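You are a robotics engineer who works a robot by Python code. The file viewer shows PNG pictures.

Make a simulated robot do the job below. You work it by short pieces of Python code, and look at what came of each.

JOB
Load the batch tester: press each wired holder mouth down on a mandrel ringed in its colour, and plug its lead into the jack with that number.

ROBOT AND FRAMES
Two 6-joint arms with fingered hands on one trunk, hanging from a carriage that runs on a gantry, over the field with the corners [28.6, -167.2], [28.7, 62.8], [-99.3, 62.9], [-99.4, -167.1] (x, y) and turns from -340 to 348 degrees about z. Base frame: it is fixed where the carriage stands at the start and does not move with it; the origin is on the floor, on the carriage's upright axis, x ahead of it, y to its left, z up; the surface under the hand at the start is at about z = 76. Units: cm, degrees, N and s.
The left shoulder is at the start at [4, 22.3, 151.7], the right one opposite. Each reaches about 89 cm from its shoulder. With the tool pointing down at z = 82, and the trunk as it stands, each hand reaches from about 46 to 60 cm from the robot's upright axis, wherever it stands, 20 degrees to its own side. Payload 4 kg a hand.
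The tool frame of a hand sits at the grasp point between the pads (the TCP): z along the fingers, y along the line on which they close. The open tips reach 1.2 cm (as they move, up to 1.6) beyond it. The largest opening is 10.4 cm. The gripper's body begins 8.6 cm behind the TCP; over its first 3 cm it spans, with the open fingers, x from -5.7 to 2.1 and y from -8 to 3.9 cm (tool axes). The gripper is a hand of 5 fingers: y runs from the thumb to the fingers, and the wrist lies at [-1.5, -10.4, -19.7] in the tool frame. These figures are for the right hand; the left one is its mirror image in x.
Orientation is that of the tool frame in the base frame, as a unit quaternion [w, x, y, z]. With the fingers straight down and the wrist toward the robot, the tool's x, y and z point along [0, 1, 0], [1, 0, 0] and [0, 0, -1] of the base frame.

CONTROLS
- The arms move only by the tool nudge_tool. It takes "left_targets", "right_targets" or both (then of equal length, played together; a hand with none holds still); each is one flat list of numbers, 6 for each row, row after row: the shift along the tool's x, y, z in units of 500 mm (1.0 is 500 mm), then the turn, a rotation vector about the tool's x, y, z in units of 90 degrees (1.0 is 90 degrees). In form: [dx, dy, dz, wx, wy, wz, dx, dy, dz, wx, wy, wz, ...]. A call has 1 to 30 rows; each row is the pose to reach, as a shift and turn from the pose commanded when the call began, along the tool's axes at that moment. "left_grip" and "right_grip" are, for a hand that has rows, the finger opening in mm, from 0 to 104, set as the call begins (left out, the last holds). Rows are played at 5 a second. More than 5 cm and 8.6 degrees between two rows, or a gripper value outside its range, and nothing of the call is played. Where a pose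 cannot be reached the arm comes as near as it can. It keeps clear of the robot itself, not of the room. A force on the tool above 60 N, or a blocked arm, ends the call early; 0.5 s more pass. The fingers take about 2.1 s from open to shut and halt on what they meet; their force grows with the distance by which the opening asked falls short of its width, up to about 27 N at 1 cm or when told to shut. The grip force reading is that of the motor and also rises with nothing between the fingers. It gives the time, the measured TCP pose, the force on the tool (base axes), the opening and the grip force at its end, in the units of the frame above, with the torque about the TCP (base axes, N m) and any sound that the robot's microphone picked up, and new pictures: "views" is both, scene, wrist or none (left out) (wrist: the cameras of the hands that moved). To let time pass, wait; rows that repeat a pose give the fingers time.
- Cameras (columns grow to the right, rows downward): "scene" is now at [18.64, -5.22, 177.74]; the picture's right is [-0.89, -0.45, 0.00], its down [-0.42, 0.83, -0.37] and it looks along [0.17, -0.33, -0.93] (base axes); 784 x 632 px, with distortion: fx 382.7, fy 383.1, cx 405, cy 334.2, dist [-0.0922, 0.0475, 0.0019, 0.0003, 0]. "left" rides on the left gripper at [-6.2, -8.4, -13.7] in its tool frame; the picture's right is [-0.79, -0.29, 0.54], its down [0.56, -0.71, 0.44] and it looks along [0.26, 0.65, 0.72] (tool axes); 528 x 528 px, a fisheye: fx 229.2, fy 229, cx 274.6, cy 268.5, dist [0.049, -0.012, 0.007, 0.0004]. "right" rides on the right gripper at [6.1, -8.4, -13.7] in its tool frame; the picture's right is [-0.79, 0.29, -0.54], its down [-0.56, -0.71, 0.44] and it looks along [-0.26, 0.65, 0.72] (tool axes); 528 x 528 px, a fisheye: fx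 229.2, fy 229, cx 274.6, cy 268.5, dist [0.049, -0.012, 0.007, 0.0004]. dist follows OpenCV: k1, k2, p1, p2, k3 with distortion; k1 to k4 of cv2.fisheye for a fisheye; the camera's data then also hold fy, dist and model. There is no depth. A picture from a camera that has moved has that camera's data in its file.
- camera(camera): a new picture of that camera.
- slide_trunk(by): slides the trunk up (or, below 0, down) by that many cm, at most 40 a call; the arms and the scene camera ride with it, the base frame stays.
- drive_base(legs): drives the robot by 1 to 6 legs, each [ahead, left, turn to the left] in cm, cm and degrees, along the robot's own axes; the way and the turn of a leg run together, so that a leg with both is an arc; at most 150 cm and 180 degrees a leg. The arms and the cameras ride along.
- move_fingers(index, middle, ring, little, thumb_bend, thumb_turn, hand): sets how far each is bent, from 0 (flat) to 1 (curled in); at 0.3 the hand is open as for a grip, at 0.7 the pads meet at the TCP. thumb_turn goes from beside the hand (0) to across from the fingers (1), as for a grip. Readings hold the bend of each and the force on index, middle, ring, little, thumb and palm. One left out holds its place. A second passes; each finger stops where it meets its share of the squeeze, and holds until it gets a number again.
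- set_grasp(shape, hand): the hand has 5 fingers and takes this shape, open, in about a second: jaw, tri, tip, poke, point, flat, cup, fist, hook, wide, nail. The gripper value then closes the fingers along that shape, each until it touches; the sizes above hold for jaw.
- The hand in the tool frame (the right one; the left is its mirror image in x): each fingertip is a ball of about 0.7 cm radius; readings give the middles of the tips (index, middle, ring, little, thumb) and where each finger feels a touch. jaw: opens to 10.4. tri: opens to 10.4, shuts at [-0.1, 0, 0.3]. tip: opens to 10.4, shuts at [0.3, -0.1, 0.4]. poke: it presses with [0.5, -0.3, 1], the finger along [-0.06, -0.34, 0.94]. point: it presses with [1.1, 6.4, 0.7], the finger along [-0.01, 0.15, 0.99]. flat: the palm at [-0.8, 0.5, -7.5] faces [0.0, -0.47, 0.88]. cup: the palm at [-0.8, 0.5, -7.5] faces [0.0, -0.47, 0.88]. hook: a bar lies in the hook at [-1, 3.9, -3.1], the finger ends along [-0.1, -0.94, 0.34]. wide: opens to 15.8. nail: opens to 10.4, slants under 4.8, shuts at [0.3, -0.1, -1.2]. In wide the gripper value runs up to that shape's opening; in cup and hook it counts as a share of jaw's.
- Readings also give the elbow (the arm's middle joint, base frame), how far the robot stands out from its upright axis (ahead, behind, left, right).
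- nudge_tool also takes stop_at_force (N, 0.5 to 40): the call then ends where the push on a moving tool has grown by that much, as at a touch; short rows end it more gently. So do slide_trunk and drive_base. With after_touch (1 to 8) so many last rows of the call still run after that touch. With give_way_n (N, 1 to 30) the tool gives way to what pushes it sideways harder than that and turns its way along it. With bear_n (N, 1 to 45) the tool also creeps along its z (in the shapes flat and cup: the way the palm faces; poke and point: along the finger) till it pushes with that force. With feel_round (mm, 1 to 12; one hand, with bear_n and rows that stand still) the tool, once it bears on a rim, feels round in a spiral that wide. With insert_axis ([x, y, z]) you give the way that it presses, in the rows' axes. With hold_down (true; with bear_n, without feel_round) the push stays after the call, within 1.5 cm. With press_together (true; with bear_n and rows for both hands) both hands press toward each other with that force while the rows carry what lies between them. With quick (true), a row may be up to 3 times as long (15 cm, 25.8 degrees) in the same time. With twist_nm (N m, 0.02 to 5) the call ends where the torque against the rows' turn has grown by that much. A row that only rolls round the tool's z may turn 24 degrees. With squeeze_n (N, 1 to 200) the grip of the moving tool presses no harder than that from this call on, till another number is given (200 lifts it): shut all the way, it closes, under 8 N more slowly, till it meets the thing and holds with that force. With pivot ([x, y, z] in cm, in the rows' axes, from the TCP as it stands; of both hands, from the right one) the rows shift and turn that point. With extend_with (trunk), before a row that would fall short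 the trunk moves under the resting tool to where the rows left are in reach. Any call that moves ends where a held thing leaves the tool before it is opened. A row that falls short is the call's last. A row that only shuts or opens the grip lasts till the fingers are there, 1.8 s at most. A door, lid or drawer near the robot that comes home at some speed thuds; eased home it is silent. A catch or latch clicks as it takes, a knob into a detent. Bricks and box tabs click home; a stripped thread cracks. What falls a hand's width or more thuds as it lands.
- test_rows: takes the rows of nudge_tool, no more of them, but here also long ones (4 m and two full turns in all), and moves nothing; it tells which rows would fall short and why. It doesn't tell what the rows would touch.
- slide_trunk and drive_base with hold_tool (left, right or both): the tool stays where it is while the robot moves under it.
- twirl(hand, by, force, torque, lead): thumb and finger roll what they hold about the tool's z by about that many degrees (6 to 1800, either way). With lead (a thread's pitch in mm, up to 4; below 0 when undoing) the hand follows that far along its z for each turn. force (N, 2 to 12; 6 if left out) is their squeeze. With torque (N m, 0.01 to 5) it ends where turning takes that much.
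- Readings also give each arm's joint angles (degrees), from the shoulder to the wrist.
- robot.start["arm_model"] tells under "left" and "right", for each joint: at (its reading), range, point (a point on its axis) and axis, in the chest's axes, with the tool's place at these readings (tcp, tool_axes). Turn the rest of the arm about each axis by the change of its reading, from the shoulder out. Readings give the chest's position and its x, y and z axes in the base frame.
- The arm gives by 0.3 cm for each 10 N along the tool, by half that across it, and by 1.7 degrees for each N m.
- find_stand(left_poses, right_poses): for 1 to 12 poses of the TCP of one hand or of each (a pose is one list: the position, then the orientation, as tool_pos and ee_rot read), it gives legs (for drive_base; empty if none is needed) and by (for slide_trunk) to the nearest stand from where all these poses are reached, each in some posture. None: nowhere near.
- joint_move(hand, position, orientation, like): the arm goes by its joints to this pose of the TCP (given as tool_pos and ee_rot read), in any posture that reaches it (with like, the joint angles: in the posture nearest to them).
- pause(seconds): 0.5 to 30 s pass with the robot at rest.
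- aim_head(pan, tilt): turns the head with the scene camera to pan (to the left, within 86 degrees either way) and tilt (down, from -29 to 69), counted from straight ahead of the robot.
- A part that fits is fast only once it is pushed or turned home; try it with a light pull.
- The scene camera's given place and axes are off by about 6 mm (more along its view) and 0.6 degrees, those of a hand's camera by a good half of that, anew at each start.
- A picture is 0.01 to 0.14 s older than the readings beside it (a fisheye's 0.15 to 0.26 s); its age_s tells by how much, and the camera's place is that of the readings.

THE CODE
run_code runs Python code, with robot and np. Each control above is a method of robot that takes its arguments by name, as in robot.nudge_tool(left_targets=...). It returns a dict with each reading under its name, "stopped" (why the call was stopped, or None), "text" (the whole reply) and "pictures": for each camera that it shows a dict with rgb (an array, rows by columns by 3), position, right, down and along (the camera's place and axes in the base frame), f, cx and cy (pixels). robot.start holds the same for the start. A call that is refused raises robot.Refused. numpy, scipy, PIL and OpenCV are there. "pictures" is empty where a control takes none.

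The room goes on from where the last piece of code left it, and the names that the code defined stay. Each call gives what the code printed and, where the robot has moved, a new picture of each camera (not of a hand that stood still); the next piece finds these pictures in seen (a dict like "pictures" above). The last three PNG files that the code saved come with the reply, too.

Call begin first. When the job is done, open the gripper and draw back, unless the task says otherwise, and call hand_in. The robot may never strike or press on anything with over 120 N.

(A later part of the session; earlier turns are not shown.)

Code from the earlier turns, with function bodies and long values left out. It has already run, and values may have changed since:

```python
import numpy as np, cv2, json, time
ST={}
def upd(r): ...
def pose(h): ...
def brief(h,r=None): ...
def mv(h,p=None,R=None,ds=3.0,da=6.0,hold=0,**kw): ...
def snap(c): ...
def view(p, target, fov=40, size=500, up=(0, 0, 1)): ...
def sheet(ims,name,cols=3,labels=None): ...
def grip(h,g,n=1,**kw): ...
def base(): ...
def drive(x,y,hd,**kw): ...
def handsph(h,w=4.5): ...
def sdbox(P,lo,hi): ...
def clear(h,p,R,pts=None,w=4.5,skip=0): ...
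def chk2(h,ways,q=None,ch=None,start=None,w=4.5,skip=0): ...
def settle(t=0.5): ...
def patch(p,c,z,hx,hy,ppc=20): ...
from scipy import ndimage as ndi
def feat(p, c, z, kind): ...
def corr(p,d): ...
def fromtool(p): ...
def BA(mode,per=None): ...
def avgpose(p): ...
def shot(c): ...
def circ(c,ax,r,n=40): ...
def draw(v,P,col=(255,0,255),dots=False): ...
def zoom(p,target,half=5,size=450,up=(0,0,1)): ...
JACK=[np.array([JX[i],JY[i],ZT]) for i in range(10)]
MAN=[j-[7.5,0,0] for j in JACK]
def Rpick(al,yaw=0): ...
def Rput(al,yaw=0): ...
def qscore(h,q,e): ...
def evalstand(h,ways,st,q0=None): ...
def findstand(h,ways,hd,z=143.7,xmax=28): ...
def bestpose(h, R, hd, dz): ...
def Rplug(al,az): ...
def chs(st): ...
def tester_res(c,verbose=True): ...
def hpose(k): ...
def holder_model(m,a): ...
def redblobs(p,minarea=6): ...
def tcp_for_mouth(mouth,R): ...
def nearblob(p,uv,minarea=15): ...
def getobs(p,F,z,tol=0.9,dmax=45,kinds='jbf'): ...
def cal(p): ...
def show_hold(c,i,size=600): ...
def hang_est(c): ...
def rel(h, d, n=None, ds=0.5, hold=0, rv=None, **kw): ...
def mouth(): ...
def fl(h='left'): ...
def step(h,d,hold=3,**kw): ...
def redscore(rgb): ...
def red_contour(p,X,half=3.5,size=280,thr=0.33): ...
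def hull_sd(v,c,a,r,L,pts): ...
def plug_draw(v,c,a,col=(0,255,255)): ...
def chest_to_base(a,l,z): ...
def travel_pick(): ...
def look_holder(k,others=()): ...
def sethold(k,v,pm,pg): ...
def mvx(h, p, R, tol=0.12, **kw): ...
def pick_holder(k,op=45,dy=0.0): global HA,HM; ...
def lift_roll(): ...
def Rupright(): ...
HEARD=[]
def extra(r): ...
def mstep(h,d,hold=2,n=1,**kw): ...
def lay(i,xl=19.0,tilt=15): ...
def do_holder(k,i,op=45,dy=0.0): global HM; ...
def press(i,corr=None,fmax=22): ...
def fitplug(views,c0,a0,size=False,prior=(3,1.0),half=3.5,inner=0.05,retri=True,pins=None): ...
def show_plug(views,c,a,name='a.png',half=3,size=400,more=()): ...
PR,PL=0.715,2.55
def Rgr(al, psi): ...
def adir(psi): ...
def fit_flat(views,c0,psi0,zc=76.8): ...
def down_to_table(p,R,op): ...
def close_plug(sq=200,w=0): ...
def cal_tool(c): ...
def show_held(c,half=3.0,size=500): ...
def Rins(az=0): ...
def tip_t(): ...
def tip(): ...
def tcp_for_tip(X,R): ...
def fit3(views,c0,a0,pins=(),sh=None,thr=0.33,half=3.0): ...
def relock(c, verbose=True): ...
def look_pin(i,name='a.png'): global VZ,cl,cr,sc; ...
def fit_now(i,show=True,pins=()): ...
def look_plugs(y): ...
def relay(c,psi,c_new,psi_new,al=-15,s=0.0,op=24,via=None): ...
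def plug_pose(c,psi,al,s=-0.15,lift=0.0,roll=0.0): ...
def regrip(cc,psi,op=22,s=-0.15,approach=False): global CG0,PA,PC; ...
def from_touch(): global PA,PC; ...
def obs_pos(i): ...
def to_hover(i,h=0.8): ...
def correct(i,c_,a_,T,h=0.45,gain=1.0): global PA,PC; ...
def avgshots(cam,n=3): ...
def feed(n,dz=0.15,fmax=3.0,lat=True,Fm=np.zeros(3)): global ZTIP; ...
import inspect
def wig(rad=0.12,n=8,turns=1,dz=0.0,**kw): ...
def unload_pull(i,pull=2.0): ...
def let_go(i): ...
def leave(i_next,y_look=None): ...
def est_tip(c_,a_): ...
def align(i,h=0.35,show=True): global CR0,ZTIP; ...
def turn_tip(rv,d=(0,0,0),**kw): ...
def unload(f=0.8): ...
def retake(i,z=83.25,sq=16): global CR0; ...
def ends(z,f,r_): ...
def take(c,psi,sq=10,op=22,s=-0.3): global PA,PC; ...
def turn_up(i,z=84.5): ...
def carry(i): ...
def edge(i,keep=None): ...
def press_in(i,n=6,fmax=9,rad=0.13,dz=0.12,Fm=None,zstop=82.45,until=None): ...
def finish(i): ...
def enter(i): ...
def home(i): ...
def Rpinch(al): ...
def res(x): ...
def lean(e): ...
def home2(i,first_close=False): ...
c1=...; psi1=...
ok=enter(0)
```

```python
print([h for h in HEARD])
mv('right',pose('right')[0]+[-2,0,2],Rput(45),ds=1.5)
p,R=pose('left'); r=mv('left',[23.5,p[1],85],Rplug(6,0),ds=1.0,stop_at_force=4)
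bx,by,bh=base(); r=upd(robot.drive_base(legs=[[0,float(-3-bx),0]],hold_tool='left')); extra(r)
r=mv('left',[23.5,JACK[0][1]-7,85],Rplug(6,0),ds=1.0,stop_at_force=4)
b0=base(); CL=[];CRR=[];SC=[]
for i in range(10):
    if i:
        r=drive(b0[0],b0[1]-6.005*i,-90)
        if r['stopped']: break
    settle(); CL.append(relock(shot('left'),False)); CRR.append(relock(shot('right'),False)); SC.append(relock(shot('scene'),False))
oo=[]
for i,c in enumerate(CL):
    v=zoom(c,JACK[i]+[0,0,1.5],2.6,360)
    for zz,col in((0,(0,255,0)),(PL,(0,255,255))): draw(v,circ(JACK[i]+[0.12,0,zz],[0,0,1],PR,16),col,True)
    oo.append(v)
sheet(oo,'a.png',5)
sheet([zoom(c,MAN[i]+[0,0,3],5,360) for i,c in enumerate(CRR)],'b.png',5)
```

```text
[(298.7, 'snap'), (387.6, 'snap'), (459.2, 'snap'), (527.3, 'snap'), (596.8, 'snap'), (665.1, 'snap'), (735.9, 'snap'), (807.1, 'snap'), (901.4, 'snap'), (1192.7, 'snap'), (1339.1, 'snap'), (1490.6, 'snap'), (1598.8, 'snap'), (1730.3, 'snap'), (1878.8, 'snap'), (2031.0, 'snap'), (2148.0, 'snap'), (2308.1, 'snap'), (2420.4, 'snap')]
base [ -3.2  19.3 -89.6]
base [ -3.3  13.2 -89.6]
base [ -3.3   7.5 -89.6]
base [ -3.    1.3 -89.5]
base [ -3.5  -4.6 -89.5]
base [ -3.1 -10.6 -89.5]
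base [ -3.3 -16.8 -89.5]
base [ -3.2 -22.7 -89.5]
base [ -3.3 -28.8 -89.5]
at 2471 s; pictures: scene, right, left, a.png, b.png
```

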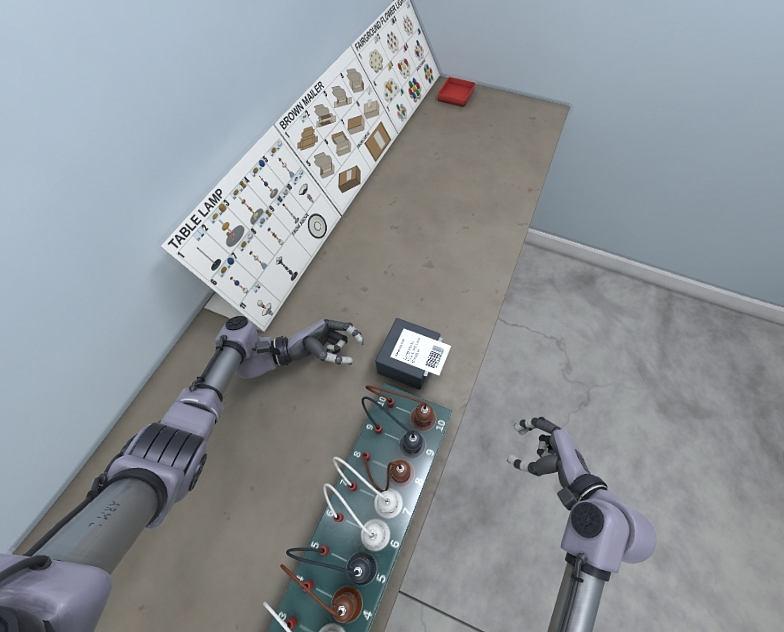

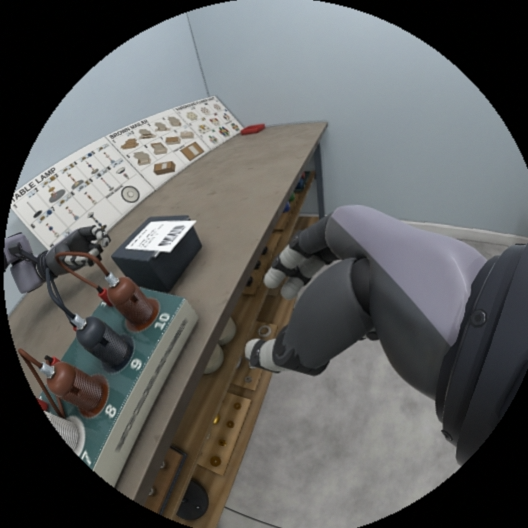

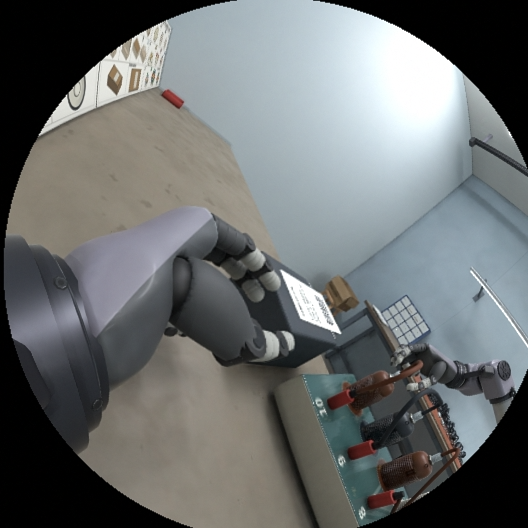

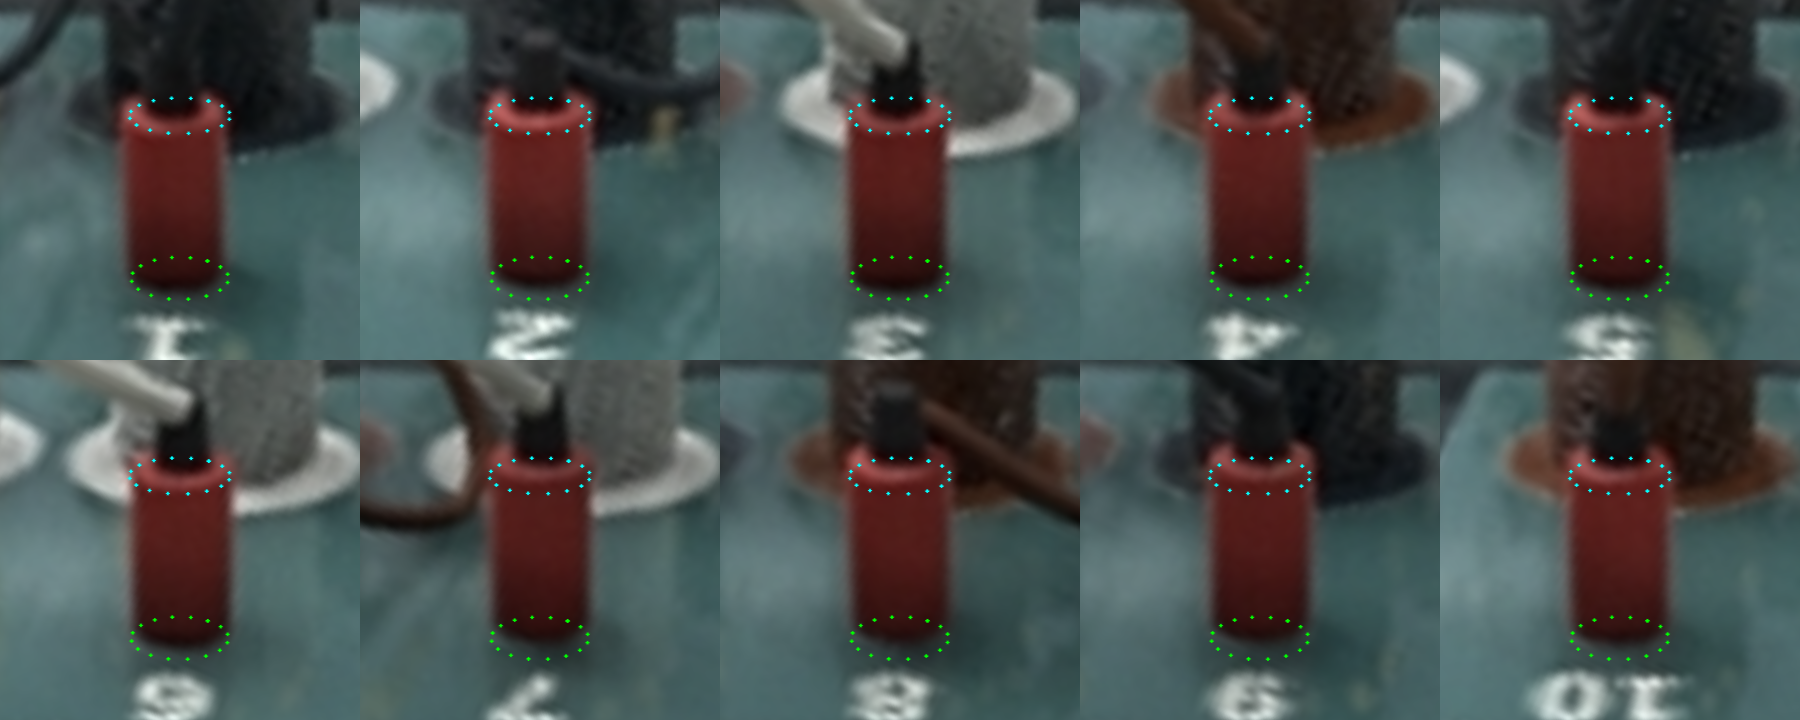

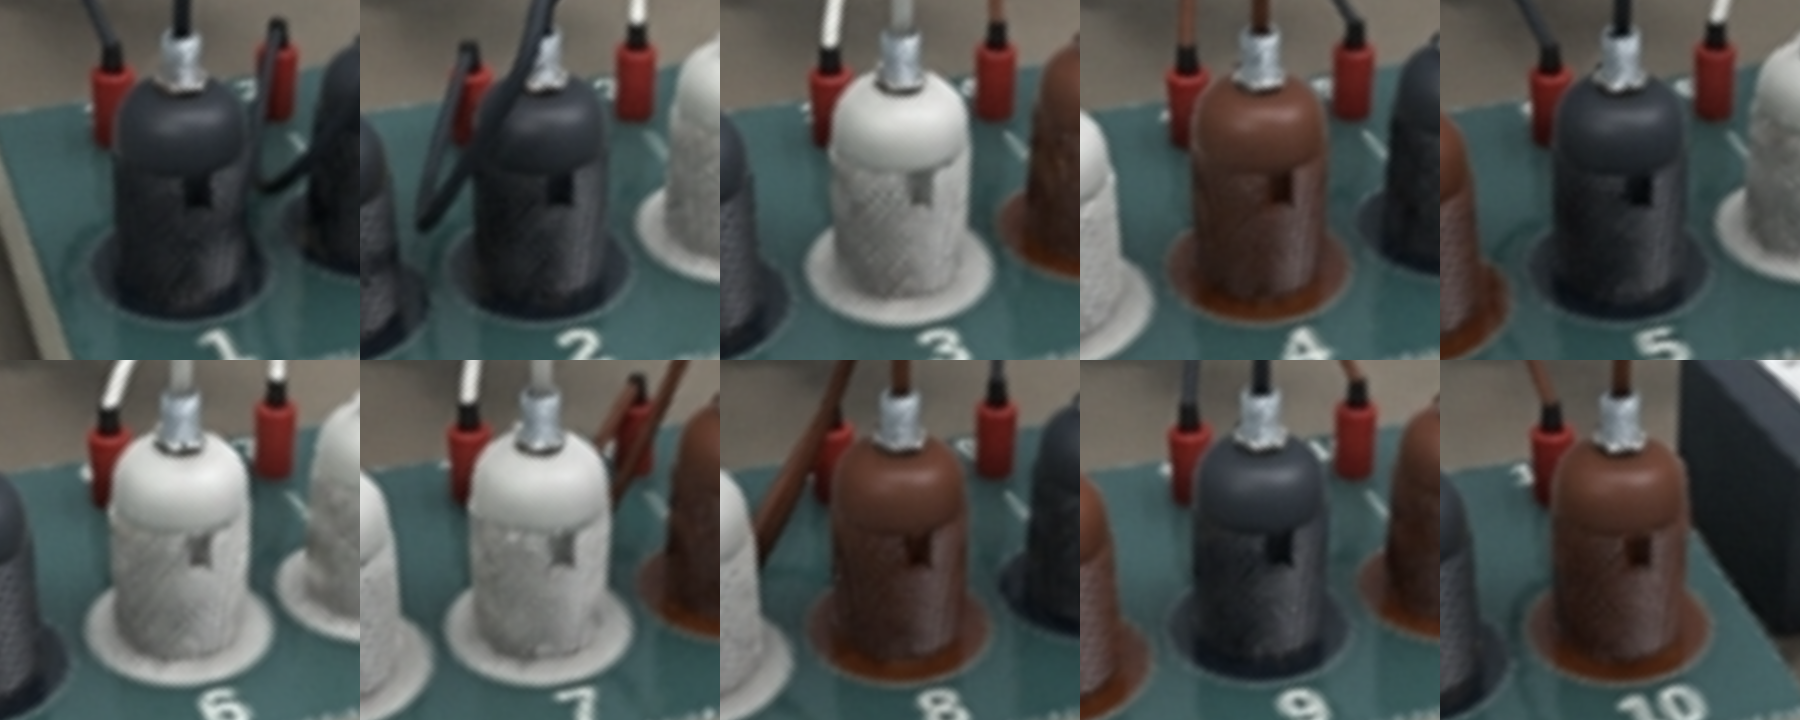

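```python
def repress(i):
    y=JACK[i][1]; R=Rplug(6,0); n0=len(HEARD)
    r=mv('left',[23.5,y-0.08,84.6],R,ds=1.0,stop_at_force=4,grip=26)
    r=mv('left',[17.5,y-0.08,83.7],R,ds=0.8,hold=1,stop_at_force=3); settle()
    if r['stopped']: return False
    tp,tR=cal_tool(relock(shot('left'),False)); d=np.array([JACK[i][0]+0.55,y-0.08,83.0])-tp
    r=rel('left',d+[1.2,0,0.15],ds=0.5,stop_at_force=3)
    if r['stopped']: return False
    r=rel('left',[-1.2,0,-0.15],ds=0.3,hold=2,stop_at_force=2.5)
    if r['stopped'] or not close_plug(16): return False
    Fm,r=mstep('left',[0,0,0],hold=3)
    for k in range(7):
        l=np.clip(Fm[:2]*0.05,-0.08,0.08)*(np.abs(Fm[:2])>0.6)
        Fm,r=mstep('left',[l[0],l[1],-0.1],hold=4); print('  ',pose('left')[0],Fm,ST['left_finger forces'][:4])
        if Fm[2]>8 or r['stopped']: break
    r=wig(0.1,8,1,0.04); print('  wig',pose('left')[0],r['left_mean force'])
    Fm=np.array(r['left_mean force'])
    for k in range(6):
        if Fm[2]<3.5: break
        Fm,r=mstep('left',[0,0,np.clip(0.022*(Fm[2]-2.5),0.03,0.12)],hold=3)
    print('  unloaded to',Fm,'new sounds',HEARD[n0:])
    grip('left',18,5); grip('left',28,3)
    r=rel('left',[1.0,0,0.4],ds=0.4,stop_at_force=3)
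    r=rel('left',[4.5,0,0.6],ds=0.6,stop_at_force=3)
    r=mv('left',[23.5,y,85],R,ds=1.0,stop_at_force=4)
    return not r['stopped']
def side_pic(i):
    mv('left',[23.5,JACK[i][1]-7,85],Rplug(6,0),ds=1.0,hold=1,stop_at_force=4); settle(); return relock(shot('left'),False)
def side_zoom(c,i,size=360):
    v=zoom(c,JACK[i]+[0,0,1.5],2.6,size)
    for zz,col in((0,(0,255,0)),(PL,(0,255,255))): draw(v,circ(JACK[i]+[0.12,0,zz],[0,0,1],PR,16),col,True)
    return v
CL2={}
if repress(9):
    CL2[9]=side_pic(9); sheet([side_zoom(CL[9],9,500),side_zoom(CL2[9],9,500),side_zoom(CL[3],3,500)],'a.png',3)
```

```text
closed w 0.79 touch [[-0.66, 0.44, 0.46], [0.98, 0.48, 0.41], None, None, [0.03, -0.84, 0.43]] ff [9.1, 6.2, 0.0, 0.0, 14.6, 0.0] F [0.2, -0.23, 0.12] tips [[-0.61, 0.99, 0.35], [1.02, 0.93, 0.31], [-0.03, -1.47, 0.27]]
   [ 12.38 -73.02  82.85] [-0.13  0.14  2.92] [9.0, 5.8, 0.1, 0.0]
   [ 12.3  -72.83  82.94] [ 0.37 -0.33  4.82] [9.4, 6.0, 0.0, 0.0]
   [ 12.3  -72.84  82.94] [0.78 0.38 5.58] [9.3, 5.9, 0.0, 0.1]
   [ 12.4  -72.91  82.77] [ 0.27 -0.08  7.92] [9.5, 5.4, 0.1, 0.1]
   [ 12.4  -72.89  82.77] [0.05 0.35 7.78] [8.7, 4.8, 0.0, 0.0]
   [ 12.34 -72.95  82.66] [ 0.88  2.03 10.7 ] [8.5, 4.4, 0.0, 0.0]
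  wig [ 12.35 -72.98  82.64] [0.74, 2.84, 11.44]
  unloaded to [ 0.86 -0.02  3.46] new sounds []
at 2511 s; pictures: scene, left, a.png
```

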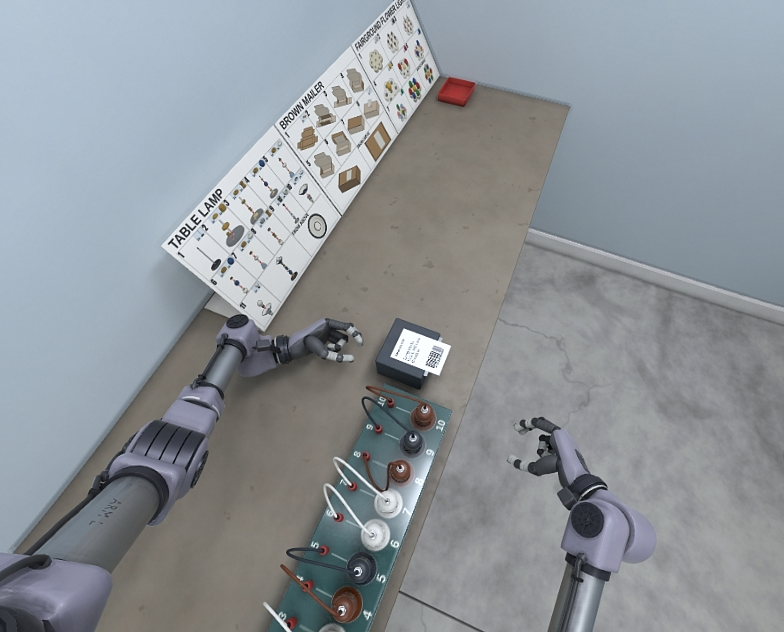

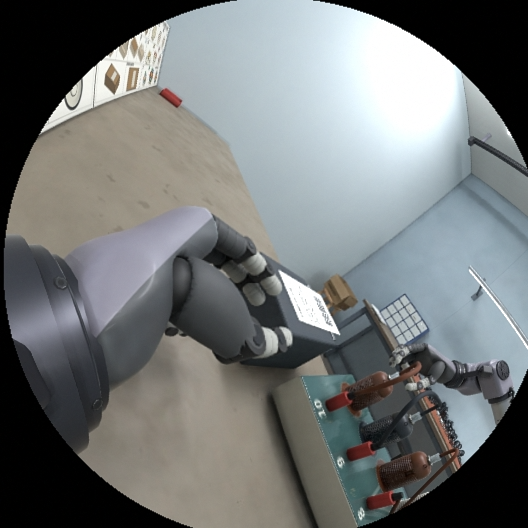

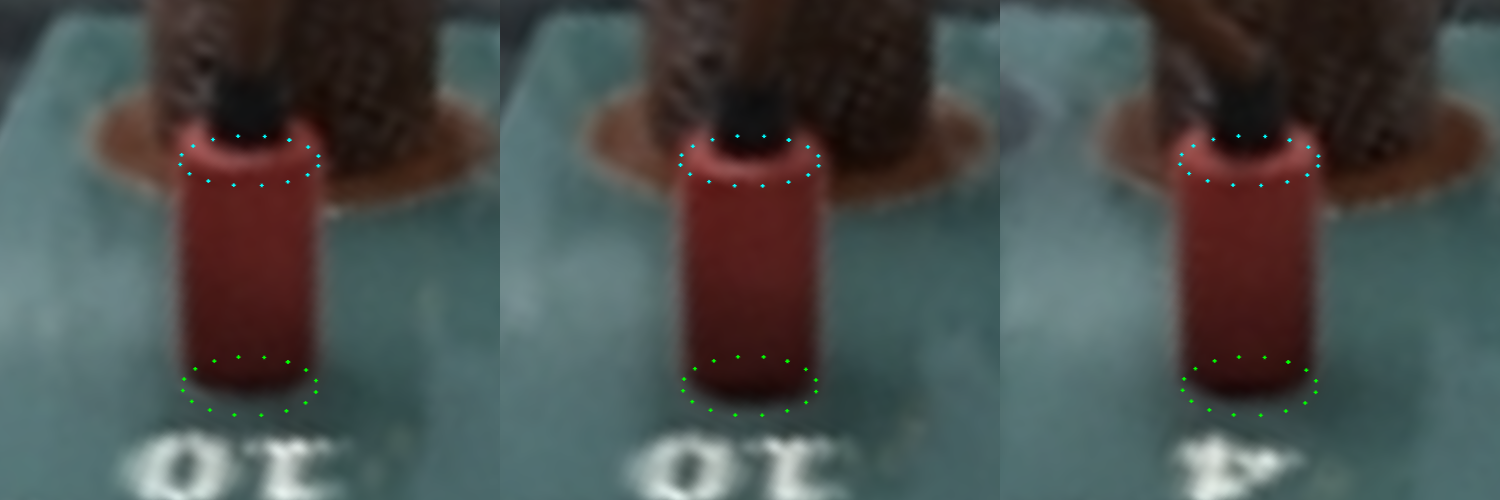

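```python
def step_to(i):
    p,R=pose('left'); 
    r=drive(-3.2,JACK[i][1]+44,-90); return r is None or not r['stopped']
for i in (8,7,6,5):
    if not(step_to(i) and repress(i)): print('halt',i); break
    CL2[i]=side_pic(i)
sheet([side_zoom(CL[i],i) for i in sorted(CL2)]+[side_zoom(CL2[i],i) for i in sorted(CL2)],'a.png',len(CL2))
```

```text
base [ -3.2 -22.6 -89.5]
closed w 0.77 touch [[-0.77, 0.72, 0.57], [1.01, 0.7, 0.49], None, None, [-0.01, -0.76, 0.48]] ff [8.2, 7.1, 0.0, 0.0, 14.5, 0.0] F [0.48, -0.17, -0.03] tips [[-0.52, 1.19, 0.37], [0.97, 1.09, 0.48], [0.0, -1.24, 0.29]]
   [ 12.27 -66.64  82.97] [-0.24  0.5   2.53] [8.0, 6.8, 0.0, 0.0]
   [ 12.26 -66.77  82.93] [0.81 1.2  3.16] [7.9, 6.8, 0.1, 0.0]
   [ 12.47 -66.82  82.94] [ 0.28 -0.13  4.07] [8.1, 6.8, 0.0, 0.1]
   [ 12.38 -66.78  82.83] [ 0.7  -0.37  5.86] [8.5, 6.8, 0.0, 0.0]
   [ 12.43 -66.78  82.83] [0.3  0.71 7.16] [8.0, 5.9, 0.1, 0.0]
   [ 12.5  -66.76  82.78] [0.99 0.62 8.22] [7.7, 7.0, 0.0, 0.1]
  wig [ 12.5  -66.75  82.74] [0.32, 2.14, 11.07]
  unloaded to [0.45 0.46 3.42] new sounds []
base [ -3.3 -16.8 -89.4]
closed w 0.57 touch [[-0.63, 0.62, 0.5], [1.03, 0.53, 0.55], None, None, [0.0, -0.84, 0.53]] ff [10.2, 5.2, 0.0, 0.0, 16.2, 0.0] F [0.4, 0.11, 0.3] tips [[-0.57, 1.11, 0.56], [0.96, 1.0, 0.25], [0.0, -1.37, 0.39]]
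   [ 12.36 -60.74  83.02] [ 1.68 -0.05  2.7 ] [10.3, 5.8, 0.0, 0.1]
   [ 12.42 -60.98  83.  ] [0.65 0.61 4.63] [10.2, 5.0, 0.0, 0.0]
   [ 12.47 -60.95  82.98] [0.47 0.   4.84] [10.2, 4.9, 0.0, 0.1]
   [ 12.48 -60.91  82.87] [0.98 0.3  6.79] [10.3, 4.7, 0.1, 0.1]
   [ 12.49 -60.93  82.86] [0.96 0.95 7.7 ] [10.2, 4.3, 0.0, 0.1]
   [ 12.53 -60.77  82.72] [0.95 1.19 8.18] [9.9, 4.3, 0.1, 0.0]
  wig [ 12.48 -60.87  82.79] [0.18, 2.16, 10.04]
  unloaded to [0.81 0.26 2.99] new sounds []
base [ -3.3 -10.6 -89.9]
closed w 0.82 touch [[-0.69, 0.59, 0.41], [1.0, 0.63, 0.42], None, None, [0.02, -0.7, 0.44]] ff [7.5, 7.1, 0.1, 0.1, 15.6, 0.0] F [-0.05, 0.59, 0.23] tips [[-0.59, 1.11, 0.37], [1.01, 1.15, 0.38], [0.02, -1.28, 0.38]]
   [ 12.25 -54.86  82.84] [ 0.35 -0.66  2.04] [8.3, 7.7, 0.0, 0.1]
   [ 12.18 -54.95  82.7 ] [0.73 0.34 4.43] [7.9, 6.8, 0.0, 0.0]
   [ 12.19 -54.95  82.69] [0.9  0.05 5.78] [7.9, 6.8, 0.0, 0.1]
   [ 12.32 -55.06  82.61] [-0.19  1.2   9.45] [7.8, 6.2, 0.1, 0.1]
  wig [ 12.19 -54.94  82.71] [0.75, 1.88, 8.21]
  unloaded to [0.13 0.83 3.33] new sounds []
base [ -3.3  -4.8 -89.9]
closed w 0.54 touch [[-0.65, 0.53, 0.46], [0.95, 0.57, 0.48], None, None, [-0.02, -0.83, 0.51]] ff [10.3, 5.2, 0.2, 0.0, 16.4, 0.1] F [0.32, 0.31, 0.82] tips [[-0.65, 0.98, 0.43], [1.0, 1.09, 0.34], [0.01, -1.32, 0.26]]
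   [ 12.16 -48.63  82.98] [ 0.62 -0.03  2.68] [10.6, 6.0, 0.1, 0.0]
   [ 12.26 -48.91  82.85] [0.23 0.58 4.76] [10.6, 5.2, 0.0, 0.1]
   [ 12.24 -48.92  82.85] [0.41 0.5  6.18] [11.4, 4.9, 0.0, 0.0]
   [ 12.25 -48.71  82.76] [0.66 1.31 8.77] [11.4, 4.4, 0.0, 0.0]
  wig [ 12.38 -48.9   82.78] [1.13, 0.77, 8.73]
  unloaded to [ 2.01 -1.32  2.48] new sounds []
at 2671 s; pictures: scene, right, left, a.png
```

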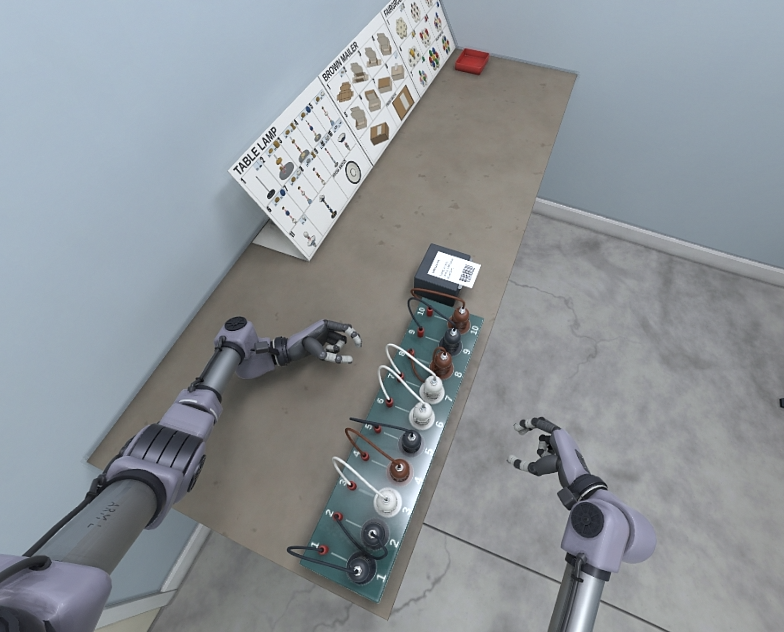

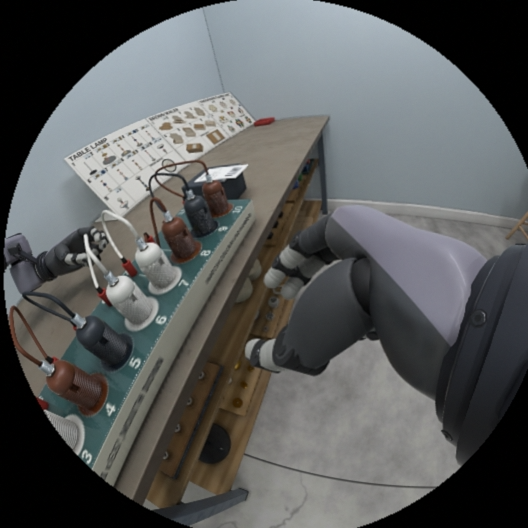

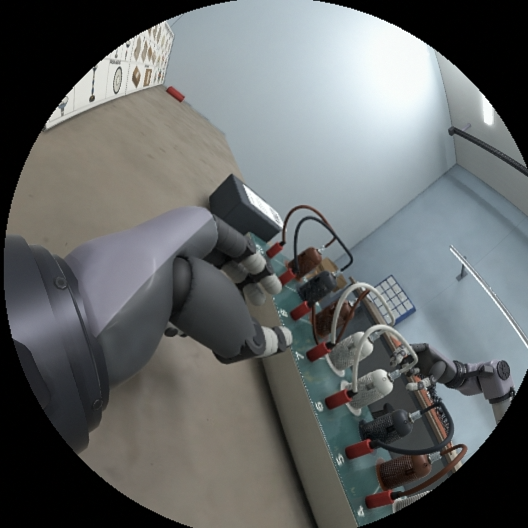

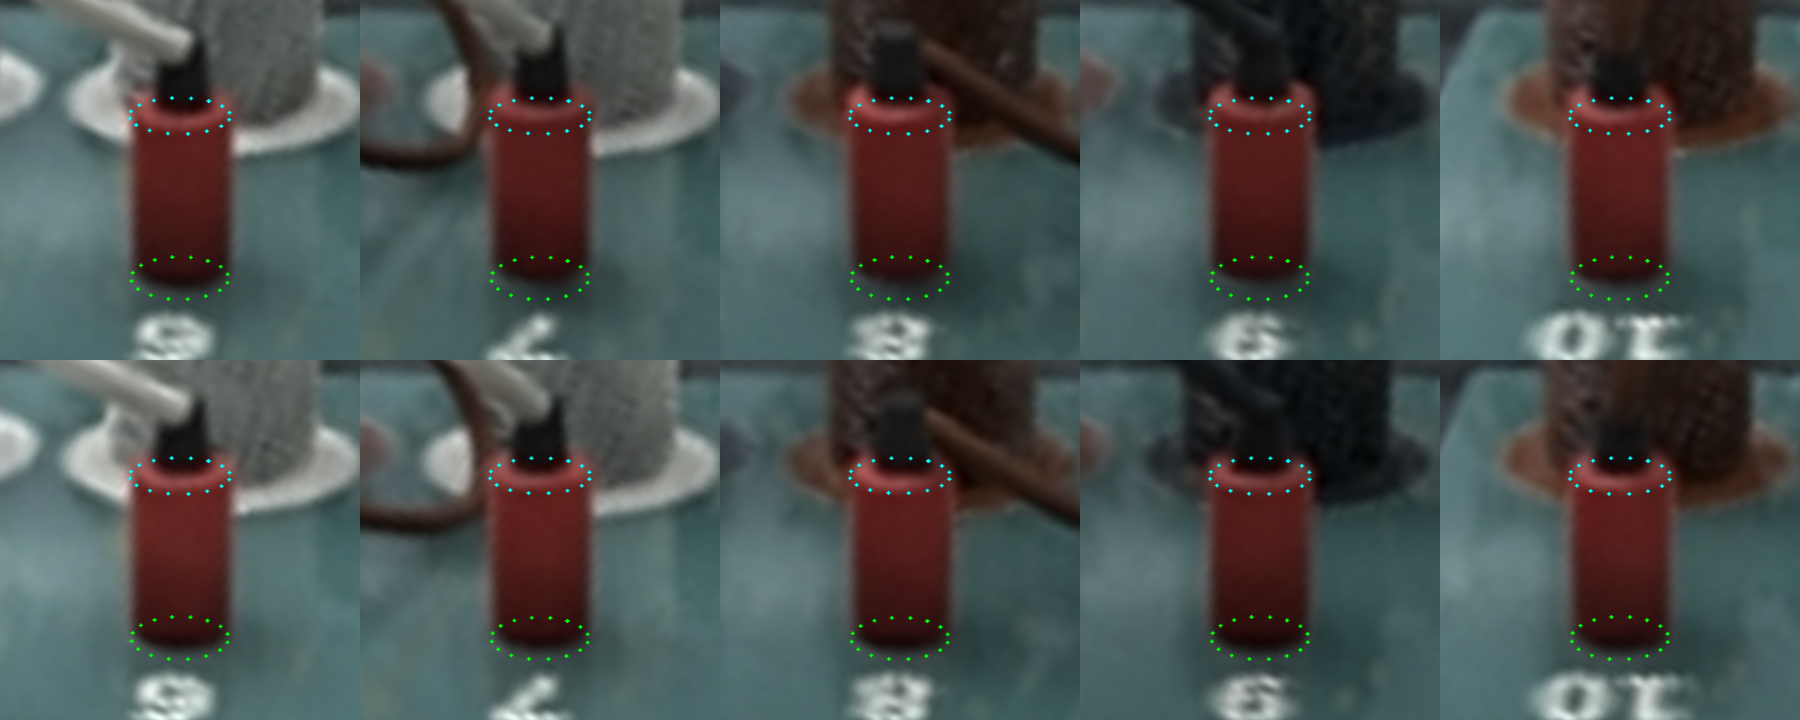

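```python
def rowsof(c,i):
    v=zoom(c,JACK[i]+[0,0,1.5],2.6,520); a=np.array(v['rgb']).astype(float); R_=a[:,225:295,0].mean(1)
    # bright front rim of the top face
    k=130+np.argmax(ndi.gaussian_filter1d(R_,2)[130:210]); 
    red=((a[...,0]-a[...,1])/(a[...,0]+a[...,1]+10))[:,245:275].mean(1); b=330+np.where(red[330:460]>0.05)[0].max()
    return int(k),int(b)
for i in range(10): print(i+1,rowsof(CL[i],i),rowsof(CL2[i],i) if i in CL2 else '')
import types
fn=[k for k,v in globals().items() if isinstance(v,types.FunctionType)]; print(fn)
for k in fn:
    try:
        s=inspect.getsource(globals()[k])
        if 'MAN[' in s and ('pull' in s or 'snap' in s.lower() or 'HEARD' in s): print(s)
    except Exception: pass
```

```text
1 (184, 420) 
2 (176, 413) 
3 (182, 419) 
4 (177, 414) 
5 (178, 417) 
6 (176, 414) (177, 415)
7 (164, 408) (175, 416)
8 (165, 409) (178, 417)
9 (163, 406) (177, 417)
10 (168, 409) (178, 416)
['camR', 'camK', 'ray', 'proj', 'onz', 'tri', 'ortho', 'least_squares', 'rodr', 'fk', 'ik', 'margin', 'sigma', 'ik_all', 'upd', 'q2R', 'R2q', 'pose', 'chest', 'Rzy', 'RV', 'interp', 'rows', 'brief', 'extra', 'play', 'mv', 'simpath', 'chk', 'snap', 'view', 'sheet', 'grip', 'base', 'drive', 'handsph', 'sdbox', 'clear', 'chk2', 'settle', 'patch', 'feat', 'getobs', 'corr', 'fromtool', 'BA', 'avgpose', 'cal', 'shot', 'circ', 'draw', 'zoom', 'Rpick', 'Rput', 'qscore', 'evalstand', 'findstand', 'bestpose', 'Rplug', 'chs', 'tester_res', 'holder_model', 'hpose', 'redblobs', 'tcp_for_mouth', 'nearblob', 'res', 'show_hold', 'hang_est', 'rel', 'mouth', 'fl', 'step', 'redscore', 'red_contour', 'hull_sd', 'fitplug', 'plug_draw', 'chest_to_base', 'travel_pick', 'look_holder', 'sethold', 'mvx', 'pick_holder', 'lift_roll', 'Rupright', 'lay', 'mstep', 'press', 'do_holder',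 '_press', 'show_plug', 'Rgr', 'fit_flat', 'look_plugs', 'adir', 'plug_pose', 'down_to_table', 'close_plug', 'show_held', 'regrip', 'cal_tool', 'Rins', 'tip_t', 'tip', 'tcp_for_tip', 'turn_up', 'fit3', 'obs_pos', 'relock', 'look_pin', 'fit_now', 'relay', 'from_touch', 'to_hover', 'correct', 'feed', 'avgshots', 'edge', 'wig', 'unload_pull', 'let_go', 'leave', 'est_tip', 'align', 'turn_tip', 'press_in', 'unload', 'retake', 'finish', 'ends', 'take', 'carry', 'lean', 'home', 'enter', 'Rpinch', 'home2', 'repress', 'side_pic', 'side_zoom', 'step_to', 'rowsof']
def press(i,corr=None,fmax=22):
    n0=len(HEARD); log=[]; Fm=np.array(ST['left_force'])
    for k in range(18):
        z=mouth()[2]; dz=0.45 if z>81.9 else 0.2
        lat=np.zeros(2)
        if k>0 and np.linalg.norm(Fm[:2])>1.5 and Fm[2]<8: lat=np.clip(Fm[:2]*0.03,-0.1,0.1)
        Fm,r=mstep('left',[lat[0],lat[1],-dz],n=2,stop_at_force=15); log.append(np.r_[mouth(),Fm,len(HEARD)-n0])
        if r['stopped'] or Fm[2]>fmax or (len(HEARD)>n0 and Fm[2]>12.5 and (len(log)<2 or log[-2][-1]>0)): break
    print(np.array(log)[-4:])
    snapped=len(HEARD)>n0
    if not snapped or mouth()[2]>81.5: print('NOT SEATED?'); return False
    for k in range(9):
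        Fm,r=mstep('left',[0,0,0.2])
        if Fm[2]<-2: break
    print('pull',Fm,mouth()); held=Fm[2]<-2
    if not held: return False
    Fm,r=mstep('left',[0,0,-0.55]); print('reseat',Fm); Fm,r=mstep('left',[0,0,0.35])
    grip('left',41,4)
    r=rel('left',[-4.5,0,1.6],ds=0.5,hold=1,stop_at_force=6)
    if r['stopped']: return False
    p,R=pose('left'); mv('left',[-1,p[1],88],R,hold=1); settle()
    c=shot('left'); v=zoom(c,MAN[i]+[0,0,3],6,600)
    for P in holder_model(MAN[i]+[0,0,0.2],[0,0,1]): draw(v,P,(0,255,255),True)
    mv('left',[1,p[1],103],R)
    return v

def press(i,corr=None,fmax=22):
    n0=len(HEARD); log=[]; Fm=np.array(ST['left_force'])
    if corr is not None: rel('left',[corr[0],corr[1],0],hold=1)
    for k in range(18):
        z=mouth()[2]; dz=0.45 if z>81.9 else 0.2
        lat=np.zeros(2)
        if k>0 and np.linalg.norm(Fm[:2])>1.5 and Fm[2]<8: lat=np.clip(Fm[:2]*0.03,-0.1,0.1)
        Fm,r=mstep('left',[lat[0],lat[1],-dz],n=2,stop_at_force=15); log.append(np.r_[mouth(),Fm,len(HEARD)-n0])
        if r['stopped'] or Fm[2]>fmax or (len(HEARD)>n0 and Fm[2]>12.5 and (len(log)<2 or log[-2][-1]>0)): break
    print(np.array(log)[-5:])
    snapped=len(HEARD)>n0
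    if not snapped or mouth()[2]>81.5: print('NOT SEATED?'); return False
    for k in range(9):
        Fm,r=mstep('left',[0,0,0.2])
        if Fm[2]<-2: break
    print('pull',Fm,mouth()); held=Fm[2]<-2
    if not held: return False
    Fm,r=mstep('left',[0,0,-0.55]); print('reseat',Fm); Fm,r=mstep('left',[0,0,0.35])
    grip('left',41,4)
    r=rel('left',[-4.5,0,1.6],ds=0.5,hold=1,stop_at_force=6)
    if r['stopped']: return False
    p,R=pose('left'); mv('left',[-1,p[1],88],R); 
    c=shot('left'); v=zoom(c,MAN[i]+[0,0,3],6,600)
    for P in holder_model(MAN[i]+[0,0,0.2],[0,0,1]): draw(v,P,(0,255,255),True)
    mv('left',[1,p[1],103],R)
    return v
at 2671 s; pictures: none, as the robot has not moved
```

```python
p,R=pose('left'); r=mv('left',[30,p[1],92],Rgr(-50,0),ds=1.2,stop_at_force=4)
r=mv('left',[36,p[1]+4,104],Rgr(-20,0),ds=1.5,stop_at_force=5,grip=90)
p,R=pose('right'); r=mv('right',p+[-8,0,14],R,ds=1.5,stop_at_force=5,grip=90)
settle(8); brief('left'); brief('right'); print(HEARD[-2:])
sc=relock(shot('scene')); sheet([zoom(sc,[8,-46,84],36,1100,up=(1,0,0))],'a.png',1)
```

```text
left t 2696.5 stop None p [ 36.04 -51.56 104.12] tz [-0.35 -0.   -0.94] ty [ 0.01 -1.   -0.  ] F [-0.2, 0.6, 0.1] T [0.05, 0.04, 0.01] w 9.06 gf 0.1 ff [0.1, 0.0, 0.1, 0.0, 0.0, 0.1] q [-9.4, 69.6, 0.0, 121.3, 63.7, -50.9, 37.7]
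right t 2696.5 stop None p [-22.72 -49.2  100.56] tz [ 0.71 -0.   -0.71] ty [-0. -1.  0.] F [0.0, -0.1, -0.7] T [0.0, -0.02, 0.0] w 8.93 gf 0.0 ff [0.1, 0.0, 0.0, 0.1, 0.0, 0.0] q [-5.9, 24.1, 0.0, 129.5, 50.3, -68.6, 35.3]
[(2308.1, 'snap'), (2420.4, 'snap')]
relock scene 10 [-0.03 -0.    0.01  0.01 -0.02 -0.03]
at 2696 s; pictures: scene, right, left, a.png
```

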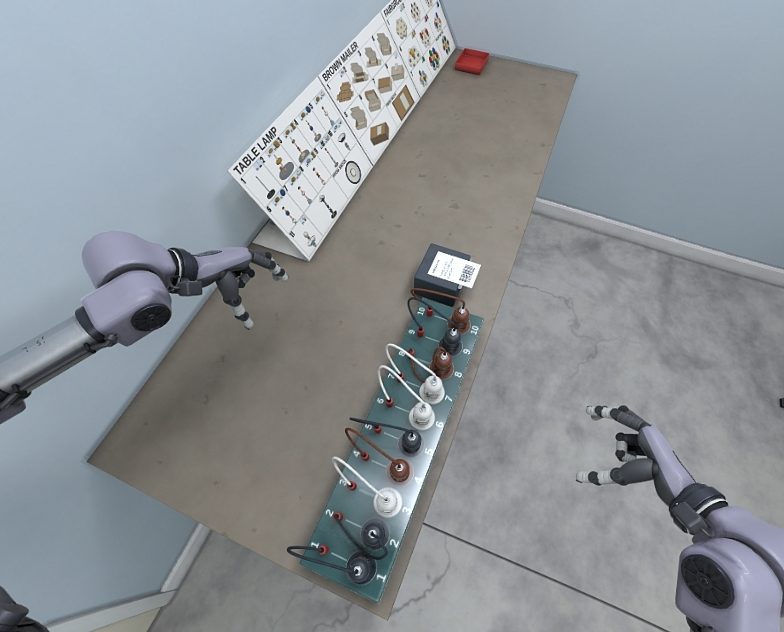

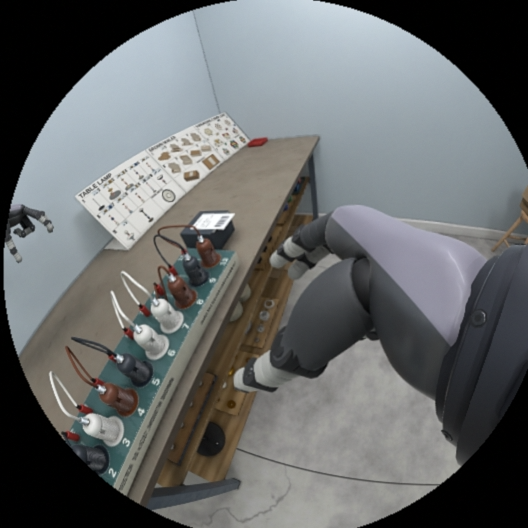

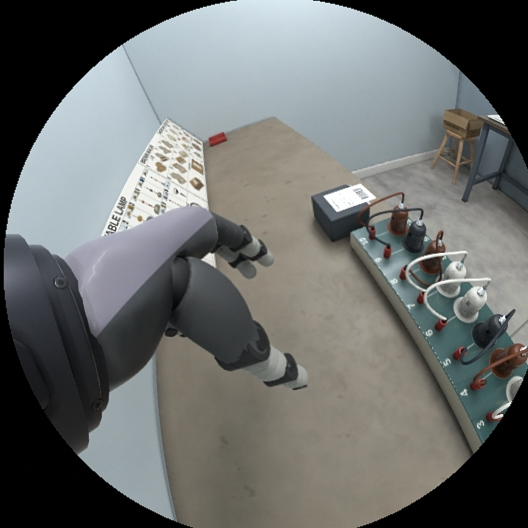

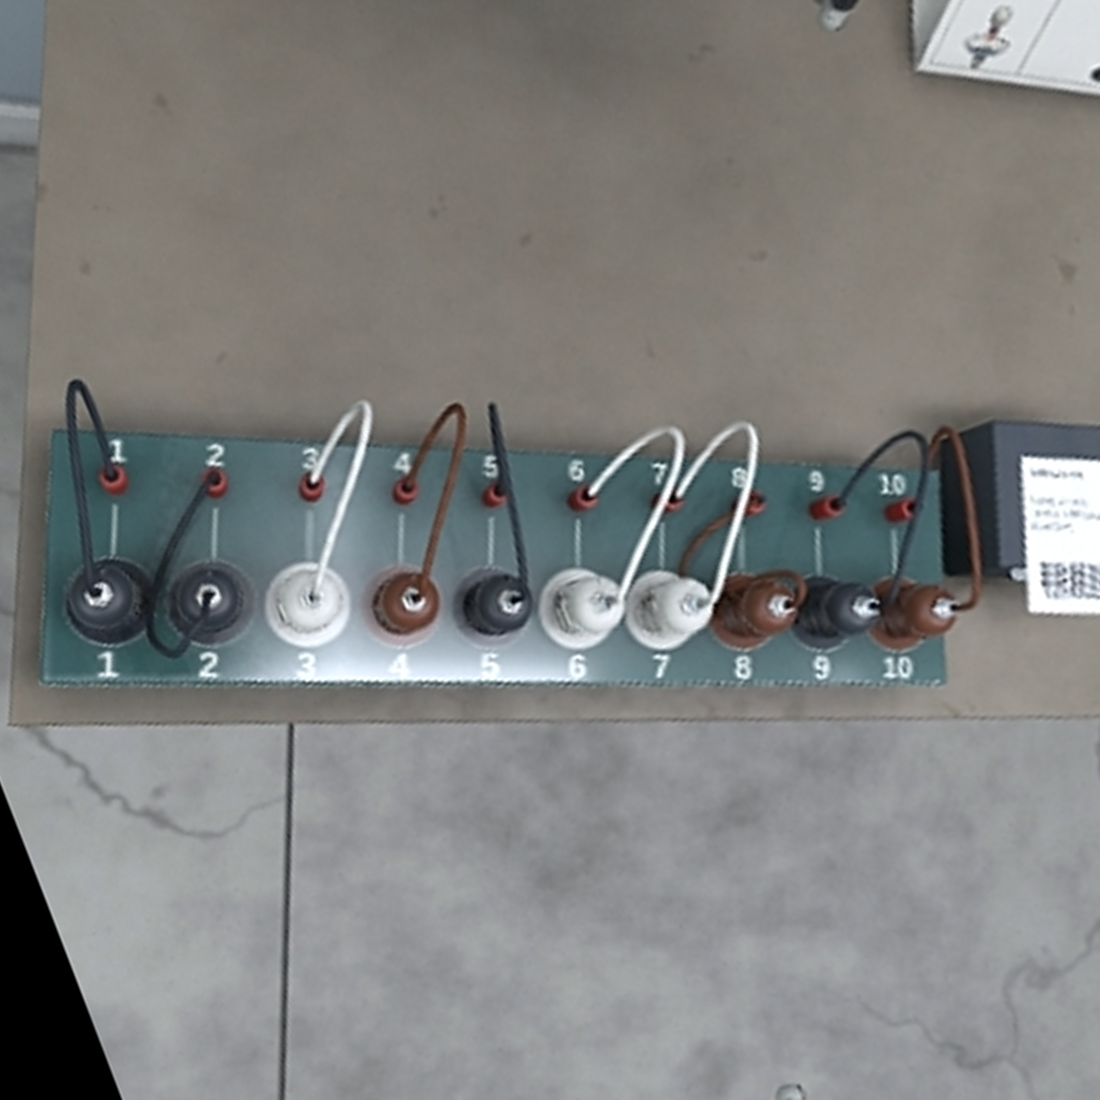

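Request:
hand_in()

```text
Handed in.
```

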